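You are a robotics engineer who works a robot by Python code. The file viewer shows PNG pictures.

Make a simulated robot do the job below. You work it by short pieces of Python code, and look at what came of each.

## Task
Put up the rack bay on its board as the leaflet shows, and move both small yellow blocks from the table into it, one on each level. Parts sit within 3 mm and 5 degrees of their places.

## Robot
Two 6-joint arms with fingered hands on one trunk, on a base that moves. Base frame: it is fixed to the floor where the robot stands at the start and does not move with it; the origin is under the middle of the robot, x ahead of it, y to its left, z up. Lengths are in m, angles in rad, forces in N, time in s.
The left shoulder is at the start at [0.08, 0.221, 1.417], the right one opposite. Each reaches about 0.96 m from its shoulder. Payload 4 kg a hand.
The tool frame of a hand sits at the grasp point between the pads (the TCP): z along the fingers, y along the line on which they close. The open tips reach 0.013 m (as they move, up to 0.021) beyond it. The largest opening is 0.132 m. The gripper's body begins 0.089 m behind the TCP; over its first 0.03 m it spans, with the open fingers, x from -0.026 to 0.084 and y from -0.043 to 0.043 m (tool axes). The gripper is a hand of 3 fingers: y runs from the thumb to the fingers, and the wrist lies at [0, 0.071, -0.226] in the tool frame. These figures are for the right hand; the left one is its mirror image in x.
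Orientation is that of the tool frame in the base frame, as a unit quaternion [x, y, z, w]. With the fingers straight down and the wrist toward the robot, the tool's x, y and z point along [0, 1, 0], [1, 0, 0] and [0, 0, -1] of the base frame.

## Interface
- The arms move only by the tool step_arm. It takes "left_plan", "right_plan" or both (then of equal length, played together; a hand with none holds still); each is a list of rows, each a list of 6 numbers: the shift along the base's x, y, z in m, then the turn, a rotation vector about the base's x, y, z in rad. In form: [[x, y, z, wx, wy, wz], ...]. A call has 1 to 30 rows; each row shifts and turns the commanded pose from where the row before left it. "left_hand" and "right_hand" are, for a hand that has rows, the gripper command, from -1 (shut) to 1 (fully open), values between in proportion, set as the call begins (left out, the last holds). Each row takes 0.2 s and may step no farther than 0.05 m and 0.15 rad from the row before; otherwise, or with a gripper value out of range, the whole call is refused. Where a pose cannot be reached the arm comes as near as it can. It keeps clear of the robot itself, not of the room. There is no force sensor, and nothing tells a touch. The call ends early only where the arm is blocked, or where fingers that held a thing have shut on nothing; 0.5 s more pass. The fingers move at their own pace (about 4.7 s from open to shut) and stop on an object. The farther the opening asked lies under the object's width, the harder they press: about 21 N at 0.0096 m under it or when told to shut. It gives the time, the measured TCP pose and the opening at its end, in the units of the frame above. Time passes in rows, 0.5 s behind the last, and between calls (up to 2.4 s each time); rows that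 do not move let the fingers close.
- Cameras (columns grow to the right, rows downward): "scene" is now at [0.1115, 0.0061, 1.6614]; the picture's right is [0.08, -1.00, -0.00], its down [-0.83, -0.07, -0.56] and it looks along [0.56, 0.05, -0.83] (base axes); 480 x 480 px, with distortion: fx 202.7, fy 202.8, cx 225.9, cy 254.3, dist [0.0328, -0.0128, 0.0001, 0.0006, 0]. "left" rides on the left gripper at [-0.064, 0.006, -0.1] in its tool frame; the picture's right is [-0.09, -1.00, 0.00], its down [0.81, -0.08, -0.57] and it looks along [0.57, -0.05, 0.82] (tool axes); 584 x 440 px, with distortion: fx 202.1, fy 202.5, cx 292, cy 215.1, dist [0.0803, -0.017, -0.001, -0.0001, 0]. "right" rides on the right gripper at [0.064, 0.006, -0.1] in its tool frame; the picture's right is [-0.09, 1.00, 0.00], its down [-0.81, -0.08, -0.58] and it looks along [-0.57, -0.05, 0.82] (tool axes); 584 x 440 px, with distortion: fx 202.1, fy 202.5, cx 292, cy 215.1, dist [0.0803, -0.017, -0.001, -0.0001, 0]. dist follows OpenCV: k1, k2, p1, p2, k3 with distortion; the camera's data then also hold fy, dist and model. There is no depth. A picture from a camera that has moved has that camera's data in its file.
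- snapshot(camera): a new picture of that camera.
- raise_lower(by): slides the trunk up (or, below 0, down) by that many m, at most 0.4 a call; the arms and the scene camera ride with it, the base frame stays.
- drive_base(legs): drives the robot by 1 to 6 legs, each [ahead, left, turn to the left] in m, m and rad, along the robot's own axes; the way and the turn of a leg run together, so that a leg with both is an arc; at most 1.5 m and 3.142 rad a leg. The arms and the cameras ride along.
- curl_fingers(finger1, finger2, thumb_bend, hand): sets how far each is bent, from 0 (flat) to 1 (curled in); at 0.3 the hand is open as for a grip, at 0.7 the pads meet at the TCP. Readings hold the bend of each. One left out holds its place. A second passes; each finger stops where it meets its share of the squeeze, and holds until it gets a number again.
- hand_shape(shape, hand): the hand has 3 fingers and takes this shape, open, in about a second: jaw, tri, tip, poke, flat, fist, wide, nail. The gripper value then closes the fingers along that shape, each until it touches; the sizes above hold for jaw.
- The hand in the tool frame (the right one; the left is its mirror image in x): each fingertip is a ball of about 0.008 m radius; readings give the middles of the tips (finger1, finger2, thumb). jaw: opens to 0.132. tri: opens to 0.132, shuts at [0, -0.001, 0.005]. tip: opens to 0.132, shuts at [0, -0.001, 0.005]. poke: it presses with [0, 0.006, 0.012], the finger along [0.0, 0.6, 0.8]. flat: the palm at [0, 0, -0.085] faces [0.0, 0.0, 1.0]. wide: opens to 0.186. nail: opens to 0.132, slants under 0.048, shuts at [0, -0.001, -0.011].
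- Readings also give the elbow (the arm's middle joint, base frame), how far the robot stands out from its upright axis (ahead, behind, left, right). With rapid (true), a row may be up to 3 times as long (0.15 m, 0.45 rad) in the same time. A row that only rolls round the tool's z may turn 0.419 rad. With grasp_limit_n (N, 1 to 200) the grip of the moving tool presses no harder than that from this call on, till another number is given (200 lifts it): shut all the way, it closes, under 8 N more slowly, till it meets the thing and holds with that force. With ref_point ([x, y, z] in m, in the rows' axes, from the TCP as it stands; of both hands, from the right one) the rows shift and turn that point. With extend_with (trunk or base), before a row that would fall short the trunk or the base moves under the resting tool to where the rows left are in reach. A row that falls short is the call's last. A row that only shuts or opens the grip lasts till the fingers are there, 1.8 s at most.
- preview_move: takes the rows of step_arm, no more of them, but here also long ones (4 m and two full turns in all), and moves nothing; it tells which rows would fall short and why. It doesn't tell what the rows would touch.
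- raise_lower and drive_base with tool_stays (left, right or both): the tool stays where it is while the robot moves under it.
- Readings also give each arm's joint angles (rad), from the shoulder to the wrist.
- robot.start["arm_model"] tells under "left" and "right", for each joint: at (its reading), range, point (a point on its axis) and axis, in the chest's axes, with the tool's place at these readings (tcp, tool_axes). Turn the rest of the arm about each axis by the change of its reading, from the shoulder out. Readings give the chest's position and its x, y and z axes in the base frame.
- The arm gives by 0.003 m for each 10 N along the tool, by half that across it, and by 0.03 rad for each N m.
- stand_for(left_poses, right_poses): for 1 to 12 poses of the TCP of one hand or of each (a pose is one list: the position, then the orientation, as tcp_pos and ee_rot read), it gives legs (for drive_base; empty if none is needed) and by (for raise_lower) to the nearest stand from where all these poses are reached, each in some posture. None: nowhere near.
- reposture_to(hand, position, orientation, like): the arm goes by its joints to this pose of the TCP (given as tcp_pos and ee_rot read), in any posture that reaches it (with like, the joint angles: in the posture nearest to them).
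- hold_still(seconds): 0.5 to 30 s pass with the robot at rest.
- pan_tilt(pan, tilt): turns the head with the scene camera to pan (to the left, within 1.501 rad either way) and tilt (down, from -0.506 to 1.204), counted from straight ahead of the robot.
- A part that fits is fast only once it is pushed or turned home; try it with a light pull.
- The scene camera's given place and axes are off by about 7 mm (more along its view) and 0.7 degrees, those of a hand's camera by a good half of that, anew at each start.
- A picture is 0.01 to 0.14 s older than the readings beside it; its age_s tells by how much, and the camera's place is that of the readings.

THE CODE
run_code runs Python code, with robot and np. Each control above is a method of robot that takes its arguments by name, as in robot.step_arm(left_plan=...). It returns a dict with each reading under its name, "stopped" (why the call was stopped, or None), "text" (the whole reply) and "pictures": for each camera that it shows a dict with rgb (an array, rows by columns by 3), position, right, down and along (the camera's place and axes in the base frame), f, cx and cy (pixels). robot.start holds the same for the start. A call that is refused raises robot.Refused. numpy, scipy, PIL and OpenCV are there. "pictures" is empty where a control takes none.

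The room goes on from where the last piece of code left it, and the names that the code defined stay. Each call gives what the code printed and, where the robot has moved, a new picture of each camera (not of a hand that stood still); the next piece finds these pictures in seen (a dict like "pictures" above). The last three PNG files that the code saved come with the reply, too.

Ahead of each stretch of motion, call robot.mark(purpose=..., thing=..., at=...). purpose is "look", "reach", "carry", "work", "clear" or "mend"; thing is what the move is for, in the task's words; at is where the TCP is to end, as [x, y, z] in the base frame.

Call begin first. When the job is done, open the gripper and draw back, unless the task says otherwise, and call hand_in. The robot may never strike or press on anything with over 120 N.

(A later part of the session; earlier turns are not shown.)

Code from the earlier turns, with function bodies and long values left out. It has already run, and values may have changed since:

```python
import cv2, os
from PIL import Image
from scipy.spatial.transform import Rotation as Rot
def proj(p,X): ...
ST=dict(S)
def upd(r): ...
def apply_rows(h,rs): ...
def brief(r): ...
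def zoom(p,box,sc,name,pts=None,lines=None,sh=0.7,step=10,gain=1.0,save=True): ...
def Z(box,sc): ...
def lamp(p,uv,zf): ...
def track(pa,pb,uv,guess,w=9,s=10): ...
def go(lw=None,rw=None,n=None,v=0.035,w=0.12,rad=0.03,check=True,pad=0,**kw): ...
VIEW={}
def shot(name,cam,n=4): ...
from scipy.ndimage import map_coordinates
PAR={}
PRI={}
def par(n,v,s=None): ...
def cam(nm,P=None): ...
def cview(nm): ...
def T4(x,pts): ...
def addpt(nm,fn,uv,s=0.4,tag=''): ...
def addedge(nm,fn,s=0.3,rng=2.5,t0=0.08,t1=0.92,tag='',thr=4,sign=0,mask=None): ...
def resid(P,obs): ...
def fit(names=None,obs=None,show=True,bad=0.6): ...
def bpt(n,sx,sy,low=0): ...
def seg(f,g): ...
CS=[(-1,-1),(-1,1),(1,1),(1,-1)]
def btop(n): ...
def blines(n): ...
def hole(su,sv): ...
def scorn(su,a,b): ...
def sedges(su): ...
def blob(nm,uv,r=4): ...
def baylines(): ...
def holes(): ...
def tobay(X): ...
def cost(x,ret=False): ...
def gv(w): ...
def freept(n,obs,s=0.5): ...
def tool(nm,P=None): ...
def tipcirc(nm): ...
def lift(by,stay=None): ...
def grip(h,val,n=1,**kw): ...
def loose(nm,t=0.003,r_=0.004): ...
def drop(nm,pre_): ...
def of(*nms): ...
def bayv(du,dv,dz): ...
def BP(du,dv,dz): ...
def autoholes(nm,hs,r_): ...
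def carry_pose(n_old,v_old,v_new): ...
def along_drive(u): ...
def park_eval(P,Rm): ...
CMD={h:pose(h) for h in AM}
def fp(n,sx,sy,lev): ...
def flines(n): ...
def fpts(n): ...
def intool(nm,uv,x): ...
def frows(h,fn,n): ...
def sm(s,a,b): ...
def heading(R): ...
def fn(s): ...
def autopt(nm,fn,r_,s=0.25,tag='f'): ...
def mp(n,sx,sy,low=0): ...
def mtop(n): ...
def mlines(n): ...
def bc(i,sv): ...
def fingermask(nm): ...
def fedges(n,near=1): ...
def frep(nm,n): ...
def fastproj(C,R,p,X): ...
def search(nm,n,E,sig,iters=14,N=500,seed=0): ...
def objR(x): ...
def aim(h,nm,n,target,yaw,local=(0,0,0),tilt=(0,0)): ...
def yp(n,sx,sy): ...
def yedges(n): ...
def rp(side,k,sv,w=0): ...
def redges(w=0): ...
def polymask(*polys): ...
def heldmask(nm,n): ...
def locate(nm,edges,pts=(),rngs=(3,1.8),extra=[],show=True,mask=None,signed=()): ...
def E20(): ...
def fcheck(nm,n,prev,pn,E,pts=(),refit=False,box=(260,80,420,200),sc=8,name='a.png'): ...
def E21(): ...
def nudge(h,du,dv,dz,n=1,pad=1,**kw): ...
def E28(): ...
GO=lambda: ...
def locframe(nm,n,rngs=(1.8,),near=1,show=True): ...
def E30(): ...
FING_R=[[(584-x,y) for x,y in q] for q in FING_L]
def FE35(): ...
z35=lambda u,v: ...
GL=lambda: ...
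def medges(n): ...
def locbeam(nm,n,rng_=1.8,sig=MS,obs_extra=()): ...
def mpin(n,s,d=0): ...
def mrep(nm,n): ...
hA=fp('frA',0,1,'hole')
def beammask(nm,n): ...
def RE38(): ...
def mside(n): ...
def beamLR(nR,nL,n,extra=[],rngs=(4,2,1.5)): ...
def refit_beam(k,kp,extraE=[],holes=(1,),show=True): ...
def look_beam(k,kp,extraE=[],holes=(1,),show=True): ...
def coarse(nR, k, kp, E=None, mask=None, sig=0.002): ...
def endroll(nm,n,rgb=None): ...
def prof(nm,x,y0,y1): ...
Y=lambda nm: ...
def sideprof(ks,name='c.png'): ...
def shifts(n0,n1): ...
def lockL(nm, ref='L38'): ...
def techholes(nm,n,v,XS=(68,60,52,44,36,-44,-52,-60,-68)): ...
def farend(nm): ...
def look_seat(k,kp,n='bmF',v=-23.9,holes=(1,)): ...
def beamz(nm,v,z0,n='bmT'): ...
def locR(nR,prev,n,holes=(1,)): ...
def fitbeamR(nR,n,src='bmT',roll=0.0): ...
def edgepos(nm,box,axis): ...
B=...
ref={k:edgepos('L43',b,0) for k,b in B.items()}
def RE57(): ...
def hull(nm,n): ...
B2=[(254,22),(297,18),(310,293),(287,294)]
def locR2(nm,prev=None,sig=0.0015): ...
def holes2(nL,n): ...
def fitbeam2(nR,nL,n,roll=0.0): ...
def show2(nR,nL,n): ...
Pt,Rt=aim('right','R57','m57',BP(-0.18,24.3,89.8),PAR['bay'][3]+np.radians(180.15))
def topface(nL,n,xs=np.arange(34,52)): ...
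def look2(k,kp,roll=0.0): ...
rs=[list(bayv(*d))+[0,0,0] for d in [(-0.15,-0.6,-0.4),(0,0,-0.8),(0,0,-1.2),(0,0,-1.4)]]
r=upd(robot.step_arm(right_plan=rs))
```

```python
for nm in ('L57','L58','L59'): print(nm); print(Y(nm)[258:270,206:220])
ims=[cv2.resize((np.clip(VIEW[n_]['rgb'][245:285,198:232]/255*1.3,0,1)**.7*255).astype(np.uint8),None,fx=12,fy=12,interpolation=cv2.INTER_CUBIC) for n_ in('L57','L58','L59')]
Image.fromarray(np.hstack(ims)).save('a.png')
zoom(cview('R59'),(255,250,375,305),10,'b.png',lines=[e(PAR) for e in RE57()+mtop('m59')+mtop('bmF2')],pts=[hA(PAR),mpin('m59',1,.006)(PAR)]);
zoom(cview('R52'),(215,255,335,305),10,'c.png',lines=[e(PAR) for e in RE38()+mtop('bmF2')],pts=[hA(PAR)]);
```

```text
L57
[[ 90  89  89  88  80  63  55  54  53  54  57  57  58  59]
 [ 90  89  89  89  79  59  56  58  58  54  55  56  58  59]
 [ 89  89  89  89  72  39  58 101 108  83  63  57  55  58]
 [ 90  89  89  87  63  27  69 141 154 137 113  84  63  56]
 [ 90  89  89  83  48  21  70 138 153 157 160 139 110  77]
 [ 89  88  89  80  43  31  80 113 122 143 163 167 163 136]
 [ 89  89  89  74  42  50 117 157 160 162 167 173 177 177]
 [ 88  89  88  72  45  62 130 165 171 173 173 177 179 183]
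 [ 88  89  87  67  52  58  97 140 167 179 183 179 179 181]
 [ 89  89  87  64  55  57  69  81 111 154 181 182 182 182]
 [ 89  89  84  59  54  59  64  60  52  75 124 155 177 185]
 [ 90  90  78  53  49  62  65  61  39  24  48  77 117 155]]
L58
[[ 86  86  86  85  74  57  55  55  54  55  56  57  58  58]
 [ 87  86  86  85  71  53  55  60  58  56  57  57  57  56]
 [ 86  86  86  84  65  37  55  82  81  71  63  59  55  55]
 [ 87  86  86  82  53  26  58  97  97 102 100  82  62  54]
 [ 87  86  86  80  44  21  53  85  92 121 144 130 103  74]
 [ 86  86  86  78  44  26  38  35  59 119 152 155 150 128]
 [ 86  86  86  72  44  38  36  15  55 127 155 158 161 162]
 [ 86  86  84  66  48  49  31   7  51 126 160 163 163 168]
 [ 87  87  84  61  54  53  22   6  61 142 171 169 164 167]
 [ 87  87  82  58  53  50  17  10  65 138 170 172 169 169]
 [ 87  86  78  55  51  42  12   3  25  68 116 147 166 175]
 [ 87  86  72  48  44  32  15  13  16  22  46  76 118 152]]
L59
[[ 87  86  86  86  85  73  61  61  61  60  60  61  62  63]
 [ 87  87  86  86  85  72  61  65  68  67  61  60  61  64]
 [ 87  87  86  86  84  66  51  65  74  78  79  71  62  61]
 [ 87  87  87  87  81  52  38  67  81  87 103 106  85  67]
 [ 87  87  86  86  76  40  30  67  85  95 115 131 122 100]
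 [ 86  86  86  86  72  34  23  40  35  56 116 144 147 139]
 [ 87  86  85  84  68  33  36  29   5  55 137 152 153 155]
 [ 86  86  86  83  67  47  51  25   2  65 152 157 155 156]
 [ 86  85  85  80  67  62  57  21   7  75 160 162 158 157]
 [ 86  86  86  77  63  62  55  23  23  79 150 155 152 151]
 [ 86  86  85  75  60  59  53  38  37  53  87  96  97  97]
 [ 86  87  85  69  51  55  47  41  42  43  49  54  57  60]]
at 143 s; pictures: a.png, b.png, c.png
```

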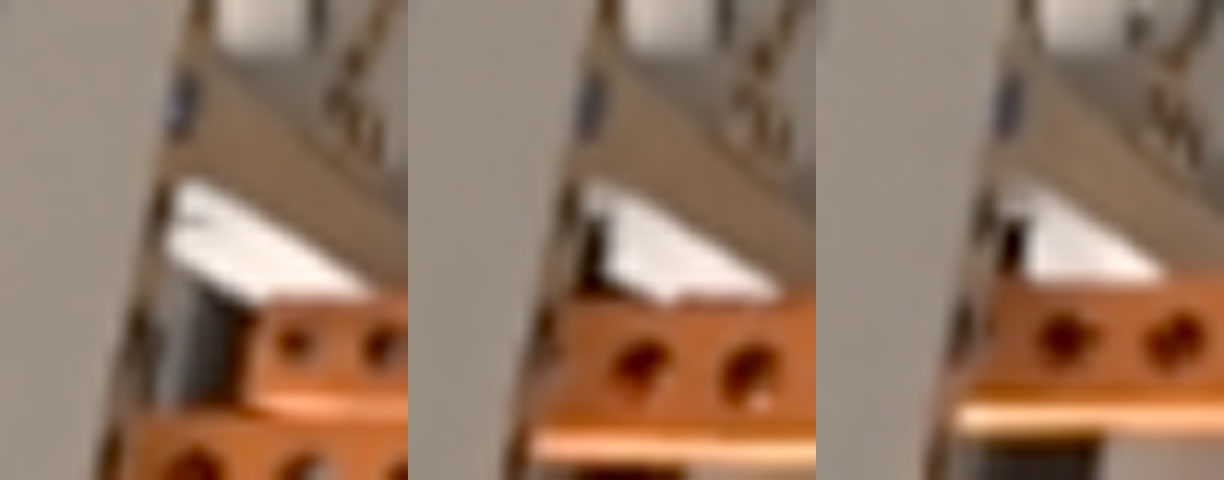

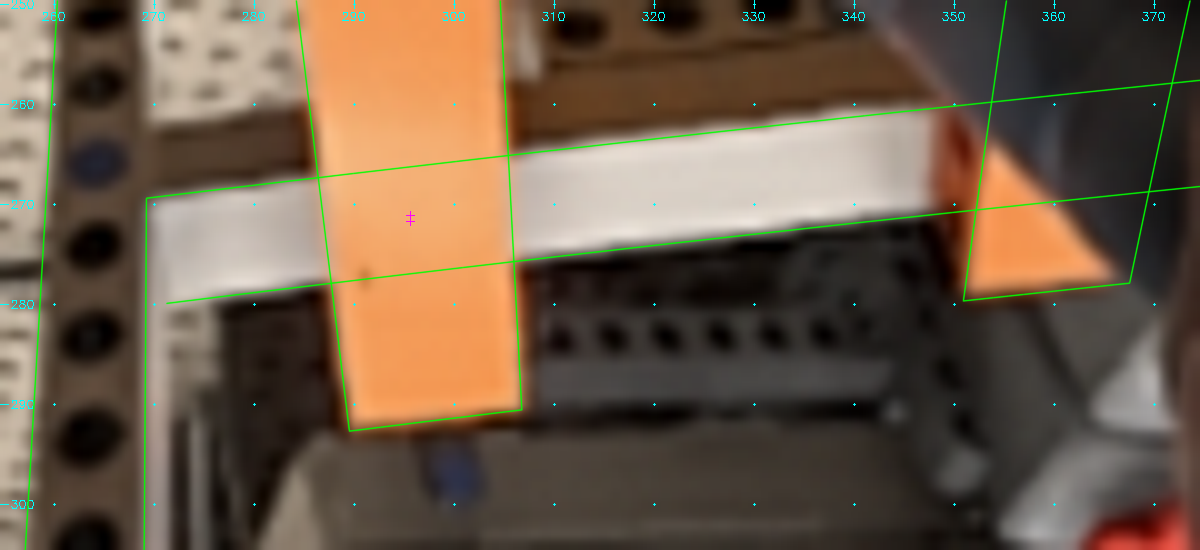

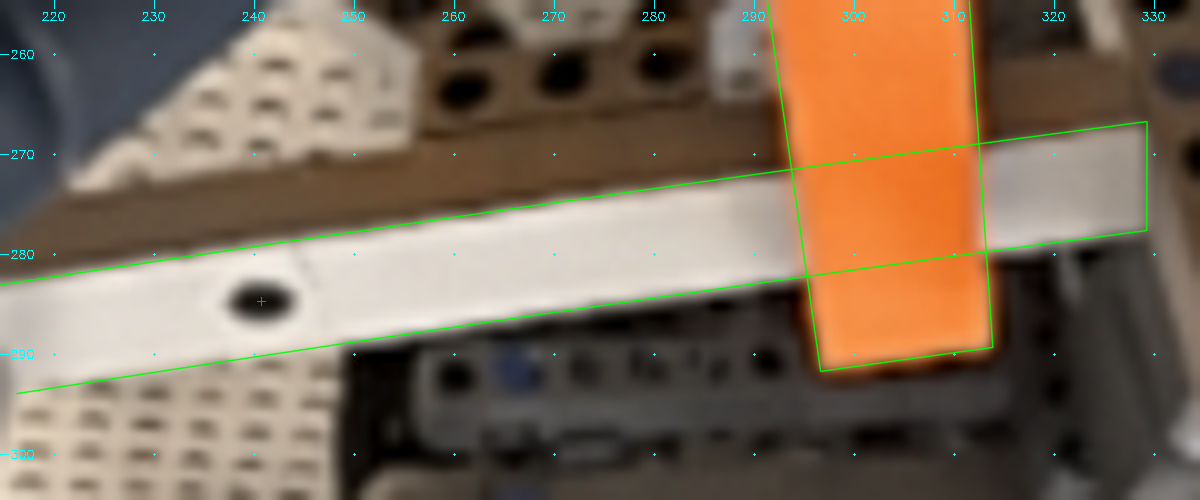

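```python
rs=[list(bayv(*d))+[0,0,0] for d in [(-0.5,0.5,-0.2),(-0.1,0.1,-0.6),(0,0,-0.7)]]
r=upd(robot.step_arm(right_plan=rs)); apply_rows('right',rs); brief(r)
def look2b(k,kp,z0=None):
    nR,nL,n='R%d'%k,'L%d'%k,'m%d'%k
    shot(nR,'right',8); shot(nL,'left',8); locR2(nR,'R%d'%kp); lockL(nL)
    best=None
    for src in (58,59):
        par(n,carry_pose('m%d'%src,'R%d'%src,nR)); s=search(nR,n,medges(n),[.0002,.0004,.0003,.002,.001,.002]); print(src,s)
        if best is None or s>best[0]: best=(s,PAR[n].copy())
    PAR[n]=best[1]; fitbeam2(nR,nL,n,0); show2(nR,nL,n); shifts('L54',nL)
look2b(60,59)
```

```text
t 143.9 stopped: None
left [0.6802, 0.1645, 0.8215] [-0.421, 0.864, -0.123, -0.246] w 0.1303 q [0.34, 0.161, 0.0, 1.103, 0.841, -1.527, 1.965]
right [0.6222, 0.0885, 0.852] [0.948, -0.315, -0.017, 0.044] w 0.0113 q [-0.991, 0.124, 0.0, 1.361, -0.197, -0.908, -2.782]
chest [0.3184, -0.1487, 1.5175] base [0.3157, -0.1493, 0.224]
coarse [ 2.7773  2.3346 -0.8188] 4.474519024253721
v_R60 [  4.    3.4  -2.3 -12.4  14.5   2.8] +- [0.1 0.1 0.1 0.9 1.3 0.6]
cost 169.5 bad: [('R60', 'loc5', 1.1), ('R60', 'loc11', 0.7), ('R60', 'locm1', 0.9), ('R60', 'locm3', 1.1)]
tool [ 0.49 23.77 80.4 ] cmd [ 1.7103 22.7944 84.3365]
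58 5.222415545076707
59 5.262651586930081
m60 [ 624.6   91.5  853.2 2473.2   -0.4   -4. ] +- [0.  0.  0.1 0.9 2.  2.4]
cost 47.1 bad: [('L60', 'frh-44', 0.6), ('L60', 'frh-52', 0.7), ('L60', 'frh-60', 0.7)]
m60 rel bay [ 0.4587 24.9772 83.8288] yaw 179.75 roll,pitch [-0.0248 -0.2285] in tool [-0.0387 -0.8179 -3.5468]
pin roots [[ 68.4193  24.6807  73.9596]
 [-67.5783  25.2823  74.5021]] tool [ 0.4949 23.769  80.3952] cmd [ 1.7103 22.7944 84.3365]
tips [[ 68.3953  24.6834  67.9596]
 [-67.6023  25.285   68.5021]]
L54 L60 {'block': [-0.05, -0.02], 'sockA': [0.25, 0.2], 'sockB': [0.42, -1.19], 'topAn': [0.28, 0.2], 'topBn': [2.5, 3.74], 'topAf': [0.09, -0.12], 'topBf': [-1.17, -0.25], 'rungA': [0.84, -0.62], 'rungB': [-9.66, 2.11]}
at 144 s; pictures: scene, a.png, b.png, c.png
```

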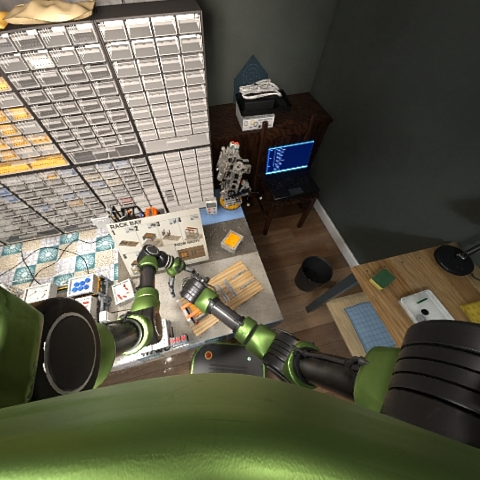

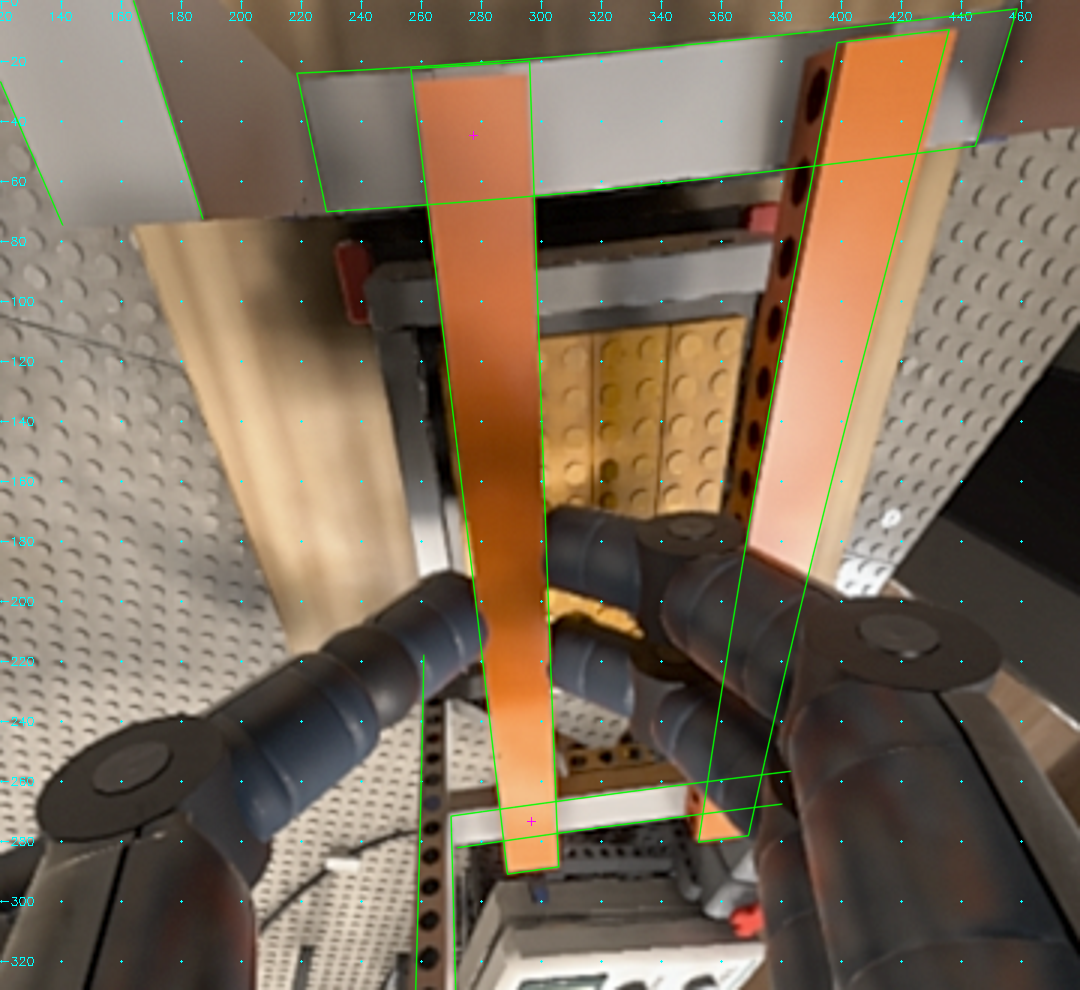

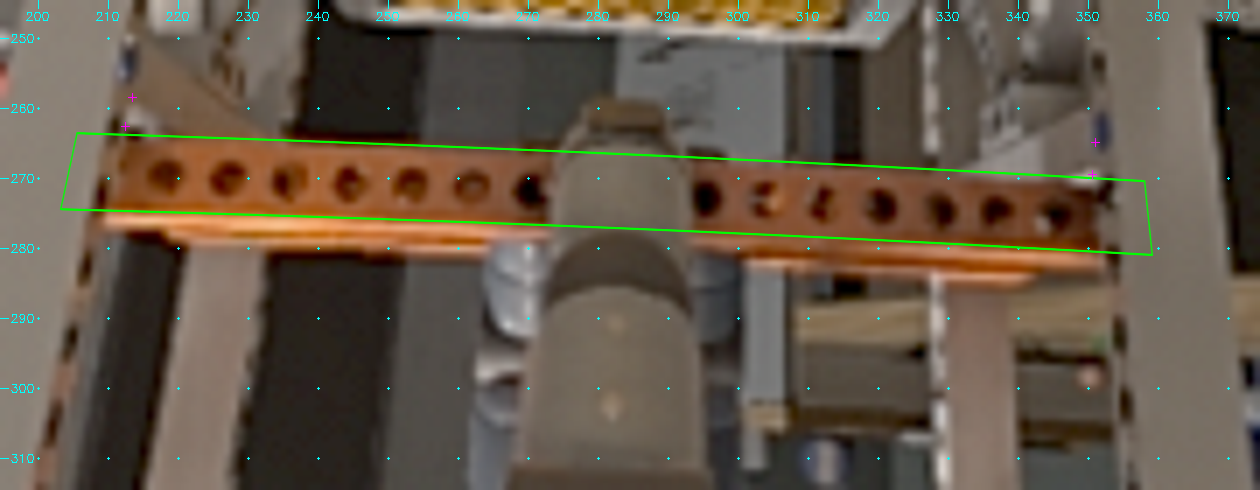

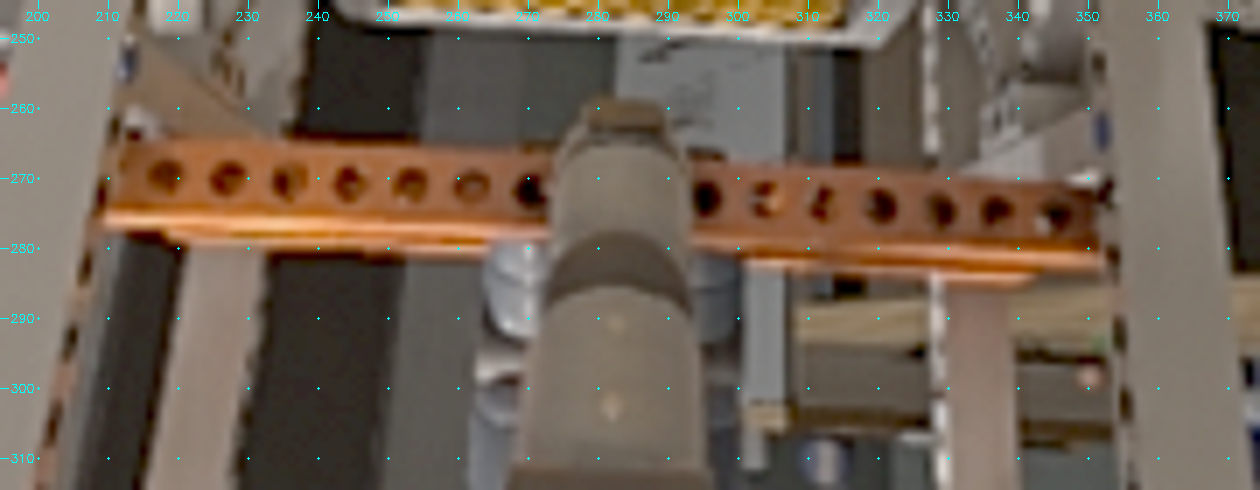

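```python
Image.fromarray(np.hstack([cv2.resize((np.clip(VIEW[n_]['rgb'][165:350,300:400]/255*1.3,0,1)**.8*255).astype(np.uint8),None,fx=4,fy=4,interpolation=cv2.INTER_CUBIC) for n_ in('L58','L59','L60')])).save('a.png')
for k in (54,58,59,60): print(k,{q:round(float(edgepos('L%d'%k,b,0)-ref[q]),2) for q,b in B.items()})
```

```text
54 {'topAf': 0.18, 'topBf': 0.47, 'topBn': 0.75, 'topAn': 0.75, 'botAn': 0.32, 'botBn': 0.27, 'blk': -0.06}
58 {'topAf': 0.17, 'topBf': 0.41, 'topBn': 0.73, 'topAn': 0.75, 'botAn': 0.39, 'botBn': 0.43, 'blk': -0.06}
59 {'topAf': 0.07, 'topBf': 0.19, 'topBn': 1.04, 'topAn': 0.56, 'botAn': 0.57, 'botBn': 1.18, 'blk': -0.02}
60 {'topAf': 0.07, 'topBf': 0.35, 'topBn': 3.29, 'topAn': 0.97, 'botAn': 0.76, 'botBn': 2.65, 'blk': -0.1}
at 144 s; pictures: a.png
```

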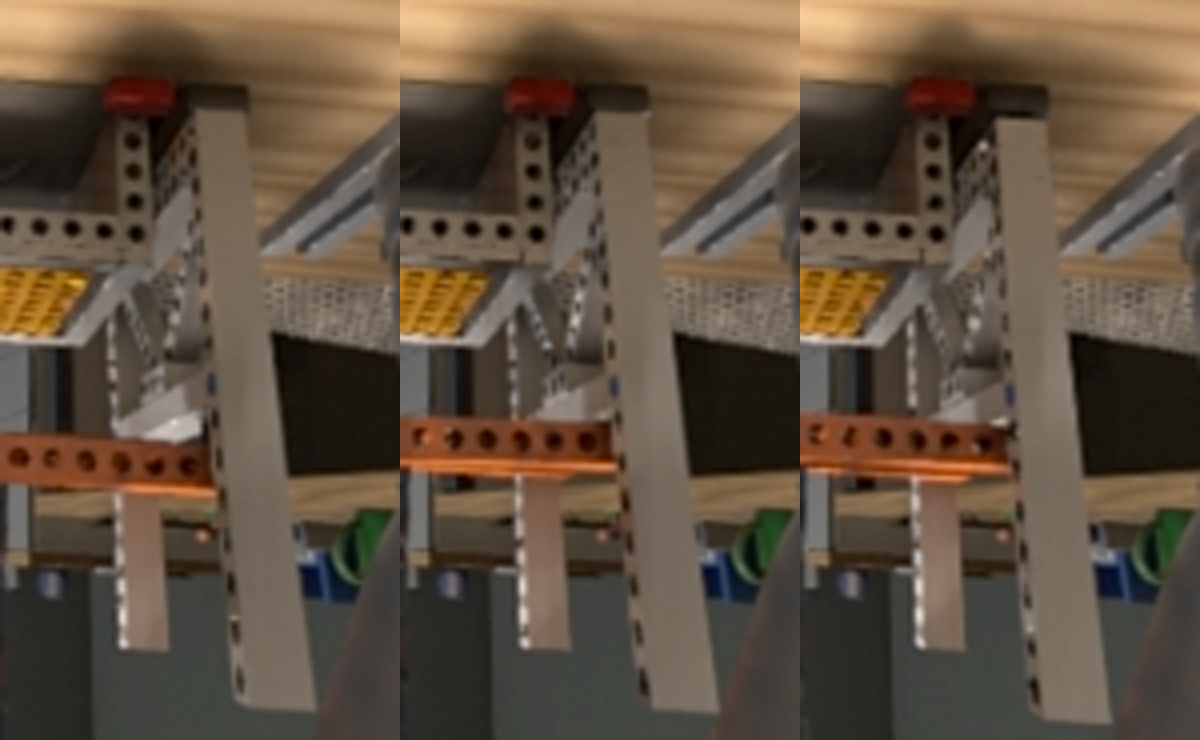

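```python
robot.mark(purpose='work',thing='orange beam (second)',at=BP(0,24,79).tolist())
rs=[list(bayv(*d))+[0,0,0] for d in [(0.3,-0.3,-2),(0,0,-3),(0,0,-3),(0,0,-1.8),(0,0,0),(0,0,0)]]
r=upd(robot.step_arm(right_plan=rs)); apply_rows('right',rs); brief(r)
par('bmB',np.r_[BP(-0.18,24.3,81.85),PAR['bay'][3]+np.radians(180.15),0,0],[.001]*3+[.01]*3)
def look2c(k,kp):
    nR,nL,n='R%d'%k,'L%d'%k,'m%d'%k
    shot(nR,'right',8); shot(nL,'left',8); locR2(nR,'R%d'%kp); lockL(nL); par(n,PAR['bmB'].copy()); fitbeam2(nR,nL,n,0); show2(nR,nL,'bmB')
    print({q:round(float(edgepos(nL,b,0)-ref[q]),2) for q,b in B.items()},ST['right_fingertips'])
    zoom(cview(nL),(175,160,390,350),5,'c.png',gain=1.5)
look2c(61,58)
```

```text
t 145.1 stopped: None
left [0.6805, 0.1644, 0.822] [-0.421, 0.864, -0.123, -0.246] w 0.1303 q [0.34, 0.162, 0.0, 1.1, 0.841, -1.525, 1.965]
right [0.6232, 0.0892, 0.8479] [0.948, -0.314, -0.017, 0.043] w 0.0128 q [-0.991, 0.134, 0.0, 1.337, -0.199, -0.894, -2.78]
chest [0.3189, -0.1491, 1.5187] base [0.3157, -0.1493, 0.224]
coarse [ 3.1266  0.842  -2.1257] 4.72682487220052
v_R61 [ 2.7  0.7 -2.   3.3 -3.2  0.4] +- [0.1 0.1 0.1 0.9 1.2 0.6]
cost 104.5 bad: [('R61', 'loc4', 1.0), ('R61', 'loc5', 1.0), ('R61', 'locm3', 0.7)]
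tool [ 0.42 23.56 77.78] cmd [ 2.0103 22.4944 74.5365]
m61 [ 623.5   91.3  851.3 2480.6   -0.3   -2.2] +- [0.  0.  0.1 0.8 2.  2.3]
cost 33.7 bad: [('L61', 'frh60', 0.9), ('L61', 'frh-60', 0.9)]
m61 rel bay [-0.3143 24.0795 81.8595] yaw 180.17 roll,pitch [-0.0144 -0.125 ] in tool [-0.7374 -0.1744 -4.11  ]
pin roots [[ 67.6643  24.2826  72.1131]
 [-68.3348  23.881   72.4097]] tool [ 0.4178 23.5636 77.7773] cmd [ 2.0103 22.4944 74.5365]
tips [[ 67.6512  24.2841  66.1131]
 [-68.3479  23.8825  66.4097]]
{'topAf': 0.19, 'topBf': 0.48, 'topBn': 0.73, 'topAn': 0.66, 'botAn': -0.01, 'botBn': 0.14, 'blk': -0.09} [[0.0113, 0.0113, 0.0046], [-0.0123, 0.0097, 0.0038], [0.0005, -0.013, 0.0019]]
at 145 s; pictures: scene, right, a.png, b.png, c.png
```

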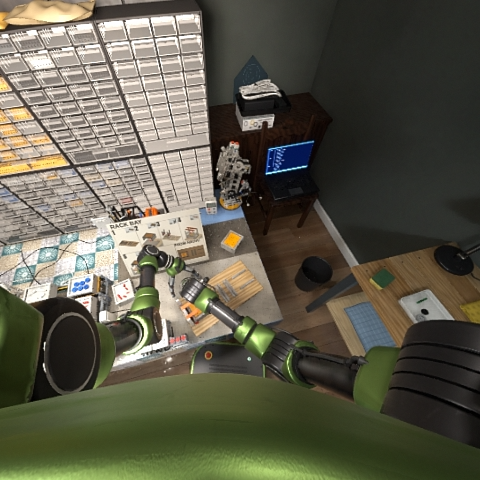

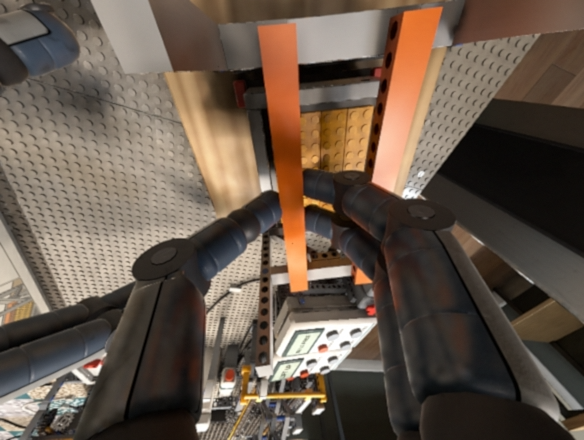

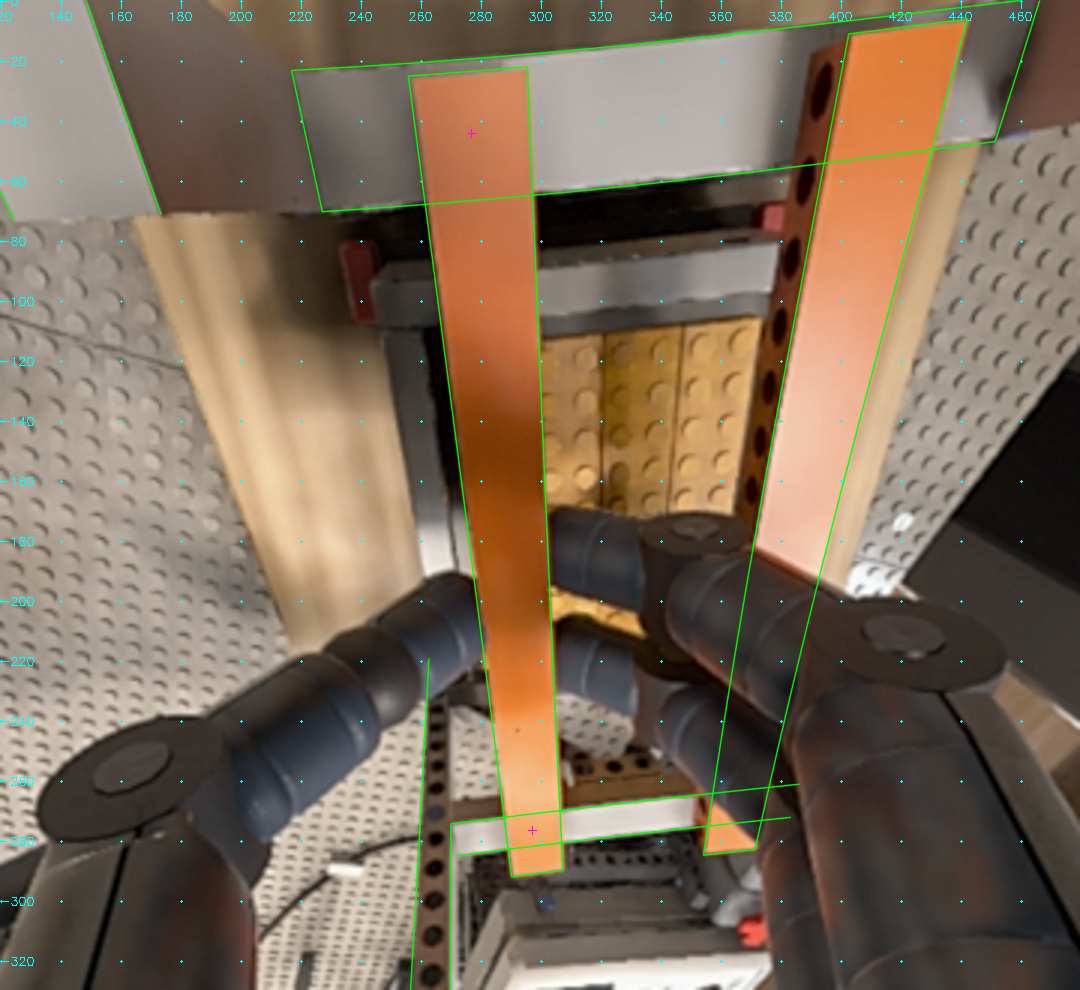

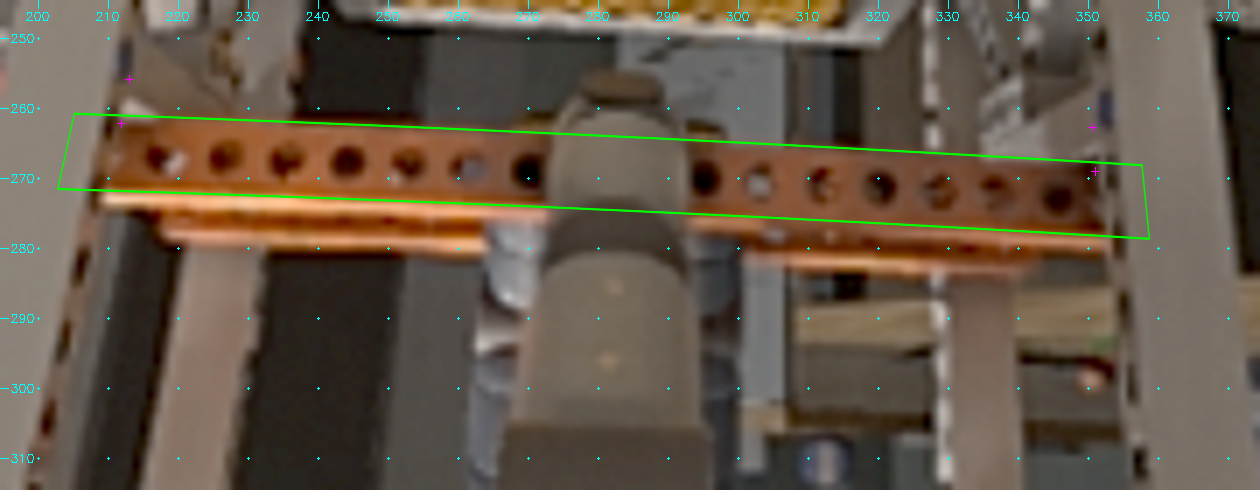

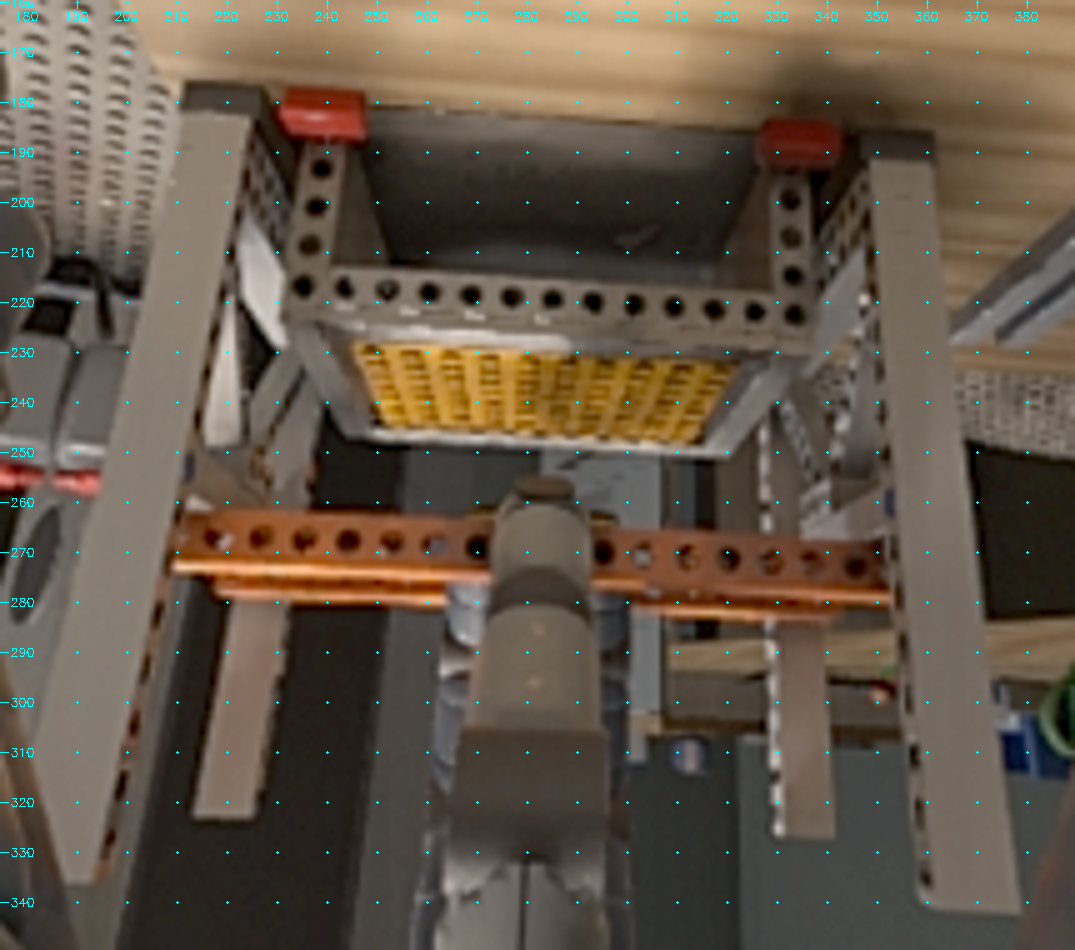

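```python
robot.mark(purpose='work',thing='orange beam (second)',at=BP(0,24,82).tolist())
rs=[list(bayv(*d))+[0,0,0] for d in [(0,0,4),(0,0,3),(0,0,1.5),(0,0,1.0)]]
r=upd(robot.step_arm(right_plan=rs)); apply_rows('right',rs); brief(r)
look2c(62,61)
```

```text
t 146.8 stopped: None
left [0.6804, 0.1653, 0.8216] [-0.421, 0.864, -0.123, -0.246] w 0.1303 q [0.34, 0.161, 0.0, 1.103, 0.841, -1.527, 1.965]
right [0.6217, 0.0887, 0.852] [0.948, -0.314, -0.018, 0.049] w 0.0122 q [-0.991, 0.133, 0.0, 1.354, -0.195, -0.915, -2.784]
chest [0.3198, -0.1484, 1.5178] base [0.3157, -0.1493, 0.224]
coarse [ 2.6239  2.7155 -2.8368] 4.715746278107757
v_R62 [ 2.9  3.3 -3.5 -5.6  3.8  0. ] +- [0.1 0.1 0.1 1.  1.3 0.6]
cost 133.5 bad: [('R62', 'loc4', 0.8), ('R62', 'loc5', 1.3), ('R62', 'loc11', 0.9), ('R62', 'locm3', 0.8)]
tool [ 0.46 23.94 79.84] cmd [ 2.0103 22.4944 84.0365]
m62 [ 623.8   92.1  852.9 2482.7   -0.5   10. ] +- [0.  0.1 0.2 0.9 2.  2.8]
cost 62.1 bad: [('L62', 'frh44', 0.9), ('L62', 'frh36', 0.7), ('L62', 'frh20', 0.8), ('R62', 'fr6', 0.7), ('R62', 'fr7', 0.7)]
m62 rel bay [-0.5352 24.9576 83.4582] yaw 180.29 roll,pitch [-0.0281  0.5701] in tool [-0.976  -0.6341 -3.7083]
pin roots [[ 67.556   25.3082  74.5373]
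 [-68.4355  24.6175  73.184 ]] tool [ 0.4563 23.9436 79.8396] cmd [ 2.0103 22.4944 84.0365]
tips [[ 67.6157  25.3114  68.5376]
 [-68.3758  24.6207  67.1843]]
{'topAf': 0.89, 'topBf': 0.68, 'topBn': 3.29, 'topAn': -1.07, 'botAn': 1.75, 'botBn': 2.37, 'blk': -0.13} [[0.0113, 0.0113, 0.0046], [-0.0123, 0.0097, 0.0038], [0.0006, -0.0125, 0.0024]]
at 147 s; pictures: scene, right, a.png, b.png, c.png
```

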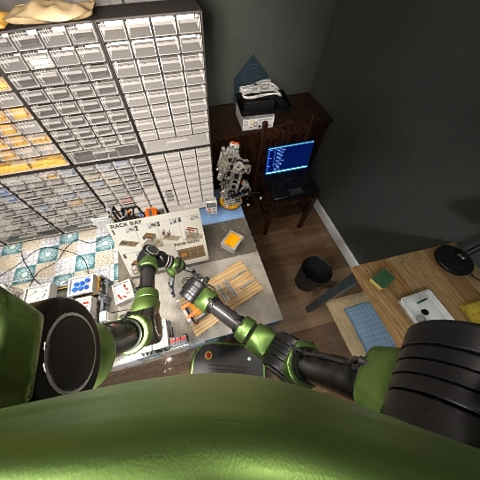

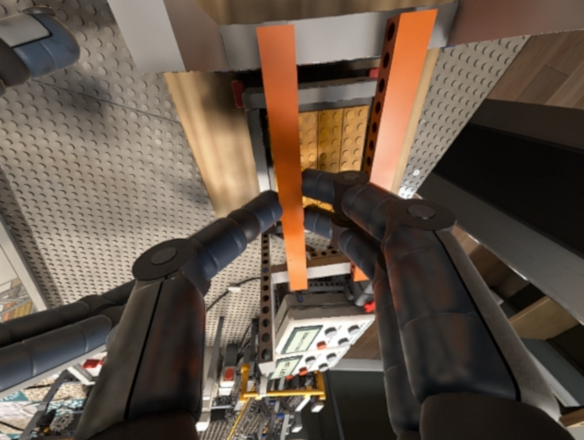

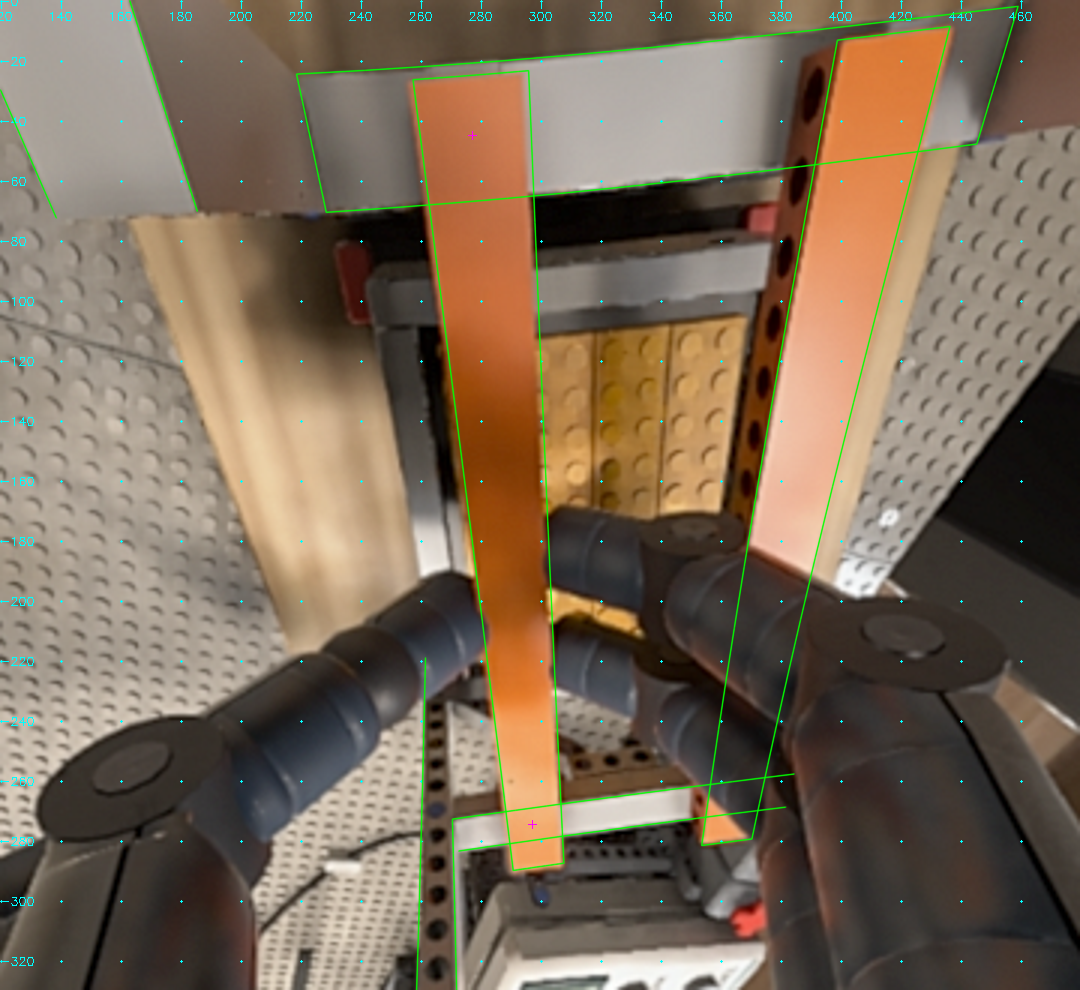

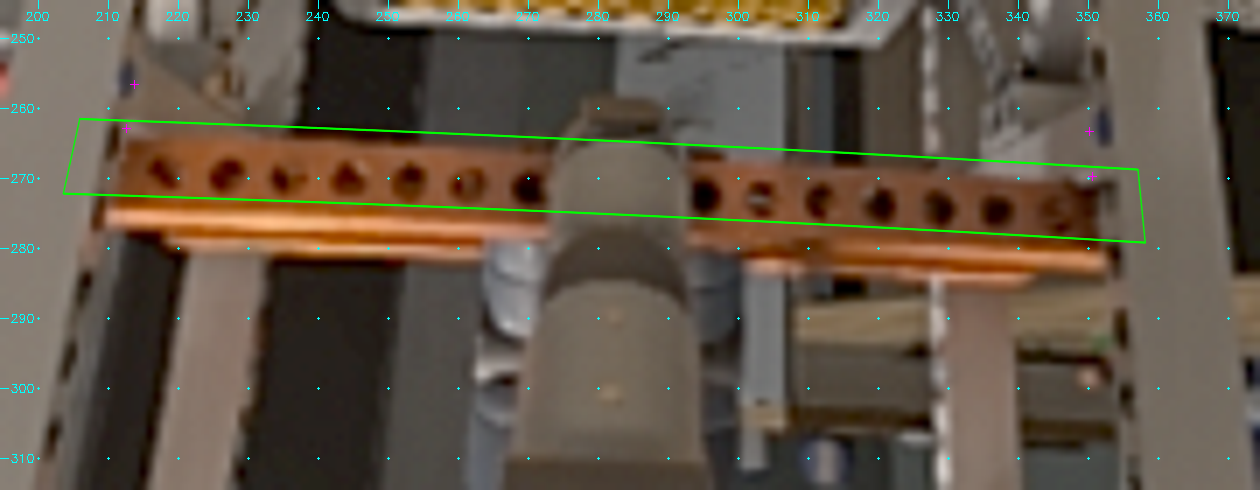

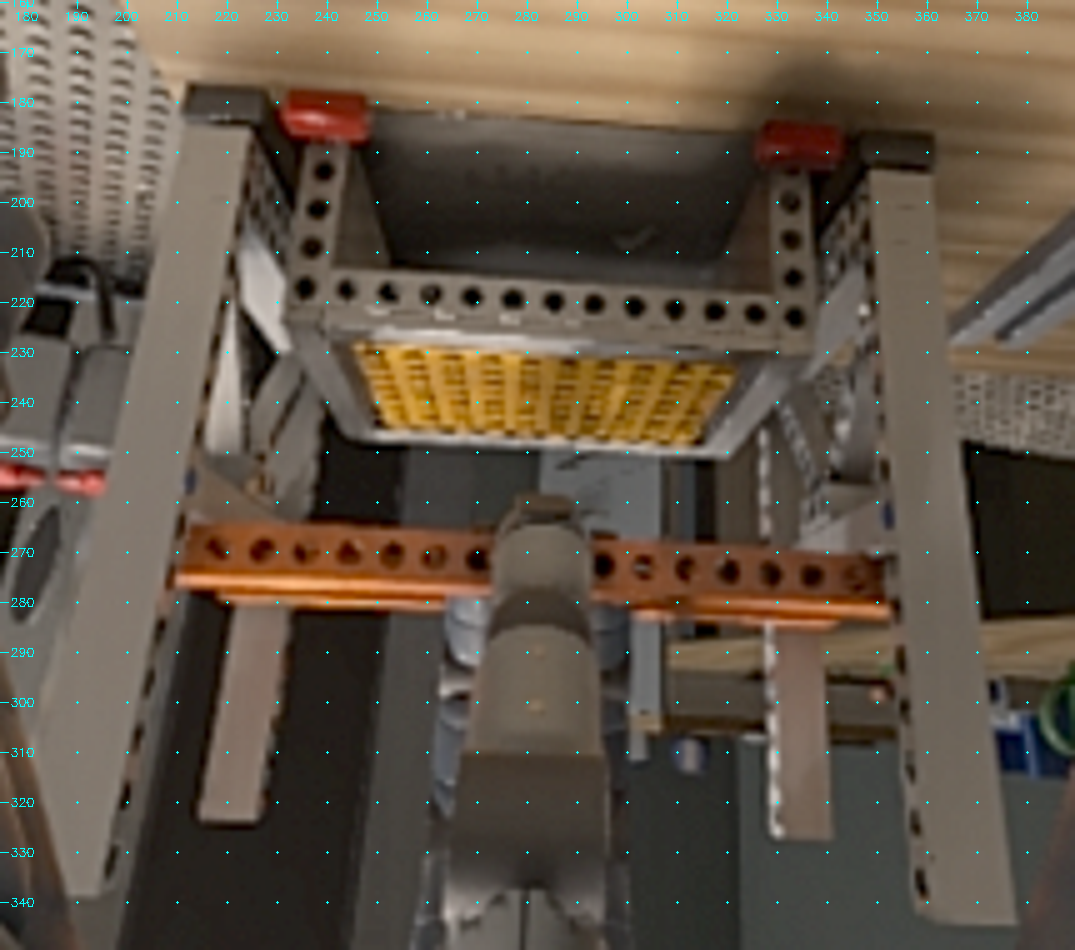

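```python
for k in (58,60,61,62): endroll('R%d'%k,'m%d'%k); topface('L%d'%k,'m%d'%k,np.arange(58,64))
def fitframes(k):
    nR,nL='R%d'%k,'L%d'%k; sv={n:PAR[n].copy() for n in ('frA','frB','v_'+nR,'v_'+nL)}; sp={n:PRI[n] for n in sv}
    for n in ('frA','frB'): PRI[n]=(PAR[n].copy(),np.array([.003]*3+[.02,.03,.03]))
    C0,R0=cam('L58'); PAR['v_'+nL]=np.zeros(6); C1,R1=cam(nL); PAR['v_'+nL]=np.r_[C0-C1,Rot.from_matrix(R0@R1.T).as_rotvec()]; PRI['v_'+nL]=(PAR['v_'+nL].copy(),np.array([.0003]*3+[.0003]*3))
    for rg_ in (3.5,2,1.5):
        drop(nL,'loc')
        for i,e in enumerate([e for i,e in enumerate(FE35()) if i%8 not in (5,6)]+btop('blkA')): addedge(nL,e,tag='loc%d'%i,rng=rg_ if i%6 in(2,3,4) and i<12 else 1.5,t0=.1,t1=.9,mask=polymask([(212,260),(352,266),(352,285),(212,281)]))
        fit(names=list(sv),obs=[o for o in of(nR,nL) if o[5].startswith('loc') and not o[5].startswith('locm')],show=False)
    print(k,'tool',np.round(tobay(tool(nR)[0]),2))
    for n in ('frA','frB'): print('  ',n,'pins',np.round(tobay([fp(n,0,s,'pin')(PAR) for s in (-1,1)]),2).tolist(),'back hole',np.round(tobay(fp(n,0,1,'hole')(PAR)),2))
    par('tmp',PAR['m%d'%k].copy()); 
    for rg_ in (2,1.5):
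        drop(nR,'fr'); holes2(nL,'tmp')
        for i,(e,a,b_) in enumerate(medges('tmp')): addedge(nR,e,tag='fr%d'%i,rng=rg_ if i>1 else 1.5,t0=a,t1=b_)
        x=PAR['tmp'].copy(); PRI['tmp']=(x,np.array([.003,.003,.003,.05,.002,.02])); fit(names=['tmp'],obs=[o for o in of(nR,nL) if o[5].startswith('fr')],show=False)
    print('   beam roots',np.round(tobay([mpin('tmp',s)(PAR) for s in (1,-1)]),2).tolist()); drop(nR,'fr'); drop(nL,'fr')
    PAR.update(sv); PRI.update(sp)
for k in (58,59,60,61,62): fitframes(k)
ims=[]
for k in (61,62):
    a=(np.clip(VIEW['L%d'%k]['rgb']/255*1.4,0,1)**.75*255).astype(np.uint8)
    ims.append(np.hstack([cv2.resize(a[245:285,200:250],None,fx=12,fy=12,interpolation=cv2.INTER_CUBIC),cv2.resize(a[250:290,315:365],None,fx=12,fy=12,interpolation=cv2.INTER_CUBIC)]))
Image.fromarray(np.vstack(ims)).save('a.png')
```

```text
R58 slope -0.1307 [-0.2229 -0.1269 -0.0332] roll -0.2 [-0.08  0.02  0.08  0.09 -0.02 -0.04 -0.12 -0.08  0.02  0.11  0.12  0.01 -0.09 -0.03]
m58 top profile [ 50  55  58  59  60  72 101 133 141 103  51  19  11  14  16]
R60 slope -0.1100 [-0.2377 -0.1405 -0.046 ] roll 2.0 [ 0.1  -0.05 -0.11 -0.07 -0.03  0.01  0.07  0.06  0.05  0.06  0.09 -0.11 -0.08  0.  ]
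m60 top profile [ 43  49  56  59  59  63  81 116 143 123  80  47  26  16  14]
R61 slope -0.1138 [-0.221  -0.124  -0.0294] roll 0.7 [ 0.03  0.04  0.08  0.01  0.01  0.03 -0.18 -0.25 -0.09  0.08  0.17  0.06  0.07 -0.07  0.01]
m61 top profile [ 52  54  56  55  61  81 115 148 146 103  59  33  26  28  28]
R62 slope -0.1337 [-0.2435 -0.1459 -0.0512] roll 0.8 [ 0.13  0.12  0.03 -0.22 -0.12 -0.03  0.02  0.07  0.03 -0.08 -0.16 -0.    0.08  0.13]
m62 top profile [ 33  37  44  49  51  51  56  78 114 137 131  99  60  33  20]
58 tool [ 0.87 23.36 87.16]
   frA pins [[-67.49, -40.26, -0.02], [-67.72, 39.96, 0.08]] back hole [-68.14  23.75  72.03]
   frB pins [[67.99, -40.14, 0.15], [67.63, 40.08, 0.33]] back hole [67.75 23.8  72.27]
   beam roots [[-67.9, 24.17, 79.73], [68.1, 24.36, 79.63]]
59 tool [ 1.56 22.3  82.76]
   frA pins [[-68.28, -40.2, -0.21], [-67.91, 40.02, 0.12]] back hole [-67.47  23.6   72.03]
   frB pins [[68.05, -40.61, 0.11], [67.95, 39.6, 0.65]] back hole [68.34 23.   72.51]
   beam roots [[-67.34, 23.38, 77.79], [68.61, 23.44, 73.94]]
60 tool [ 0.7  22.43 81.36]
   frA pins [[-68.03, -40.06, -0.47], [-67.76, 40.16, 0.48]] back hole [-67.93  23.18  72.26]
   frB pins [[68.1, -39.89, 0.63], [67.91, 40.31, 2.44]] back hole [67.75 22.57 74.03]
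   beam roots [[-67.5, 24.06, 74.79], [68.5, 24.04, 74.32]]
61 tool [ 0.46 23.35 77.9 ]
   frA pins [[-67.85, -40.07, 0.08], [-67.88, 40.15, 0.09]] back hole [-68.17  24.01  72.06]
   frB pins [[67.87, -39.98, 0.31], [67.64, 40.24, 0.43]] back hole [67.76 24.01 72.38]
   beam roots [[-68.28, 23.85, 72.34], [67.72, 23.85, 72.08]]
62 tool [ 0.45 22.5  81.48]
   frA pins [[-67.61, -40.51, 0.88], [-68.05, 39.71, 1.95]] back hole [-68.3   22.62  73.7 ]
   frB pins [[67.98, -39.97, 0.84], [67.63, 40.24, 2.13]] back hole [67.66 22.97 73.84]
   beam roots [[-68.37, 24.87, 74.54], [67.63, 25.13, 74.61]]
at 147 s; pictures: a.png
```

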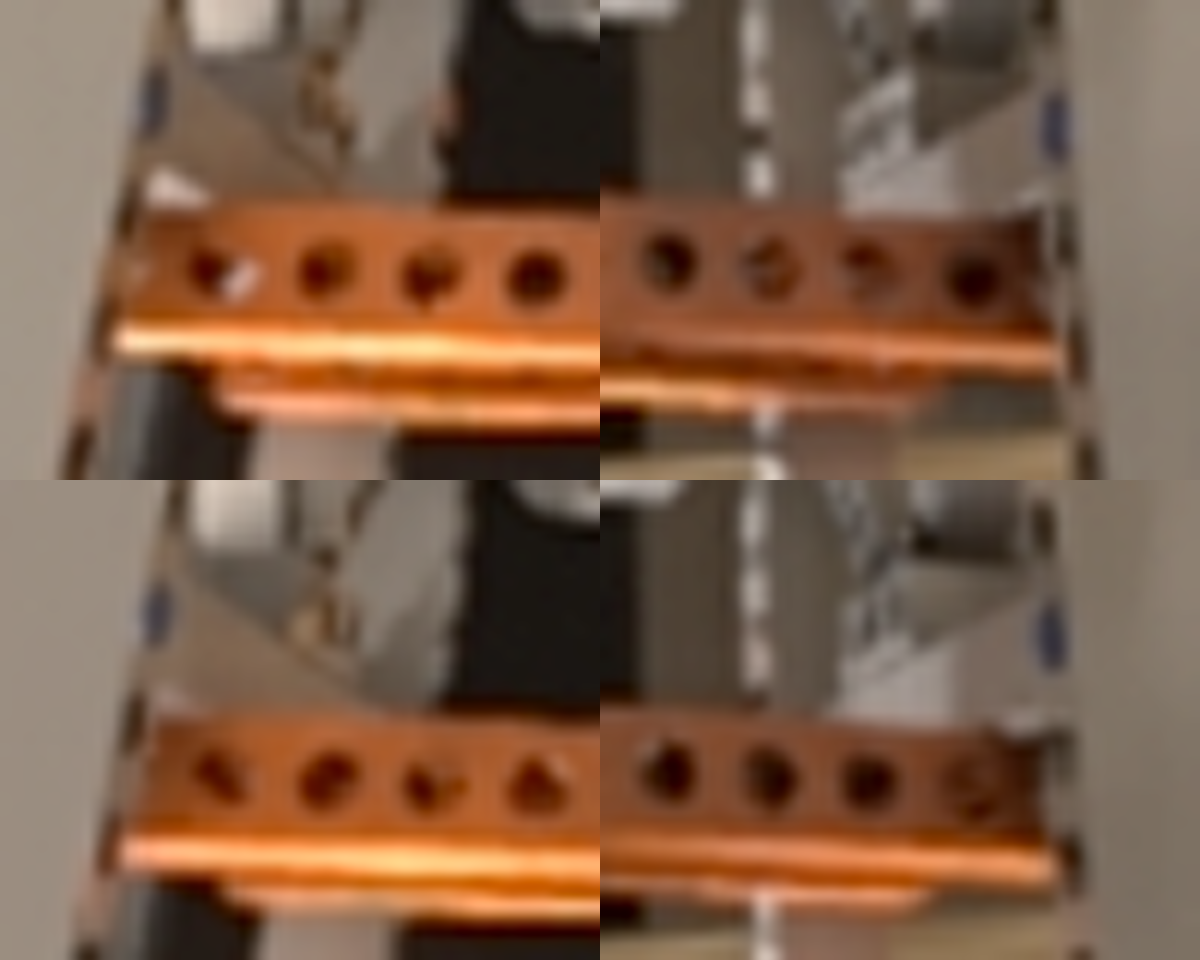

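```python
def rg(a,b):
    A=VIEW[a]['rgb'].mean(2); B_=VIEW[b]['rgb'].mean(2); B_=B_*A.mean()/B_.mean(); return np.clip(128+3*(B_-A),0,255).astype(np.uint8)
Image.fromarray(np.vstack([np.hstack([VIEW['L27']['rgb'],VIEW['L34']['rgb']]),np.repeat(np.hstack([rg('L26','L27'),rg('L32','L34')])[...,None],3,2),np.repeat(np.hstack([rg('L22','L27'),rg('L24','L26')])[...,None],3,2)])).save('a.png')
```

```text
at 147 s; pictures: a.png
```

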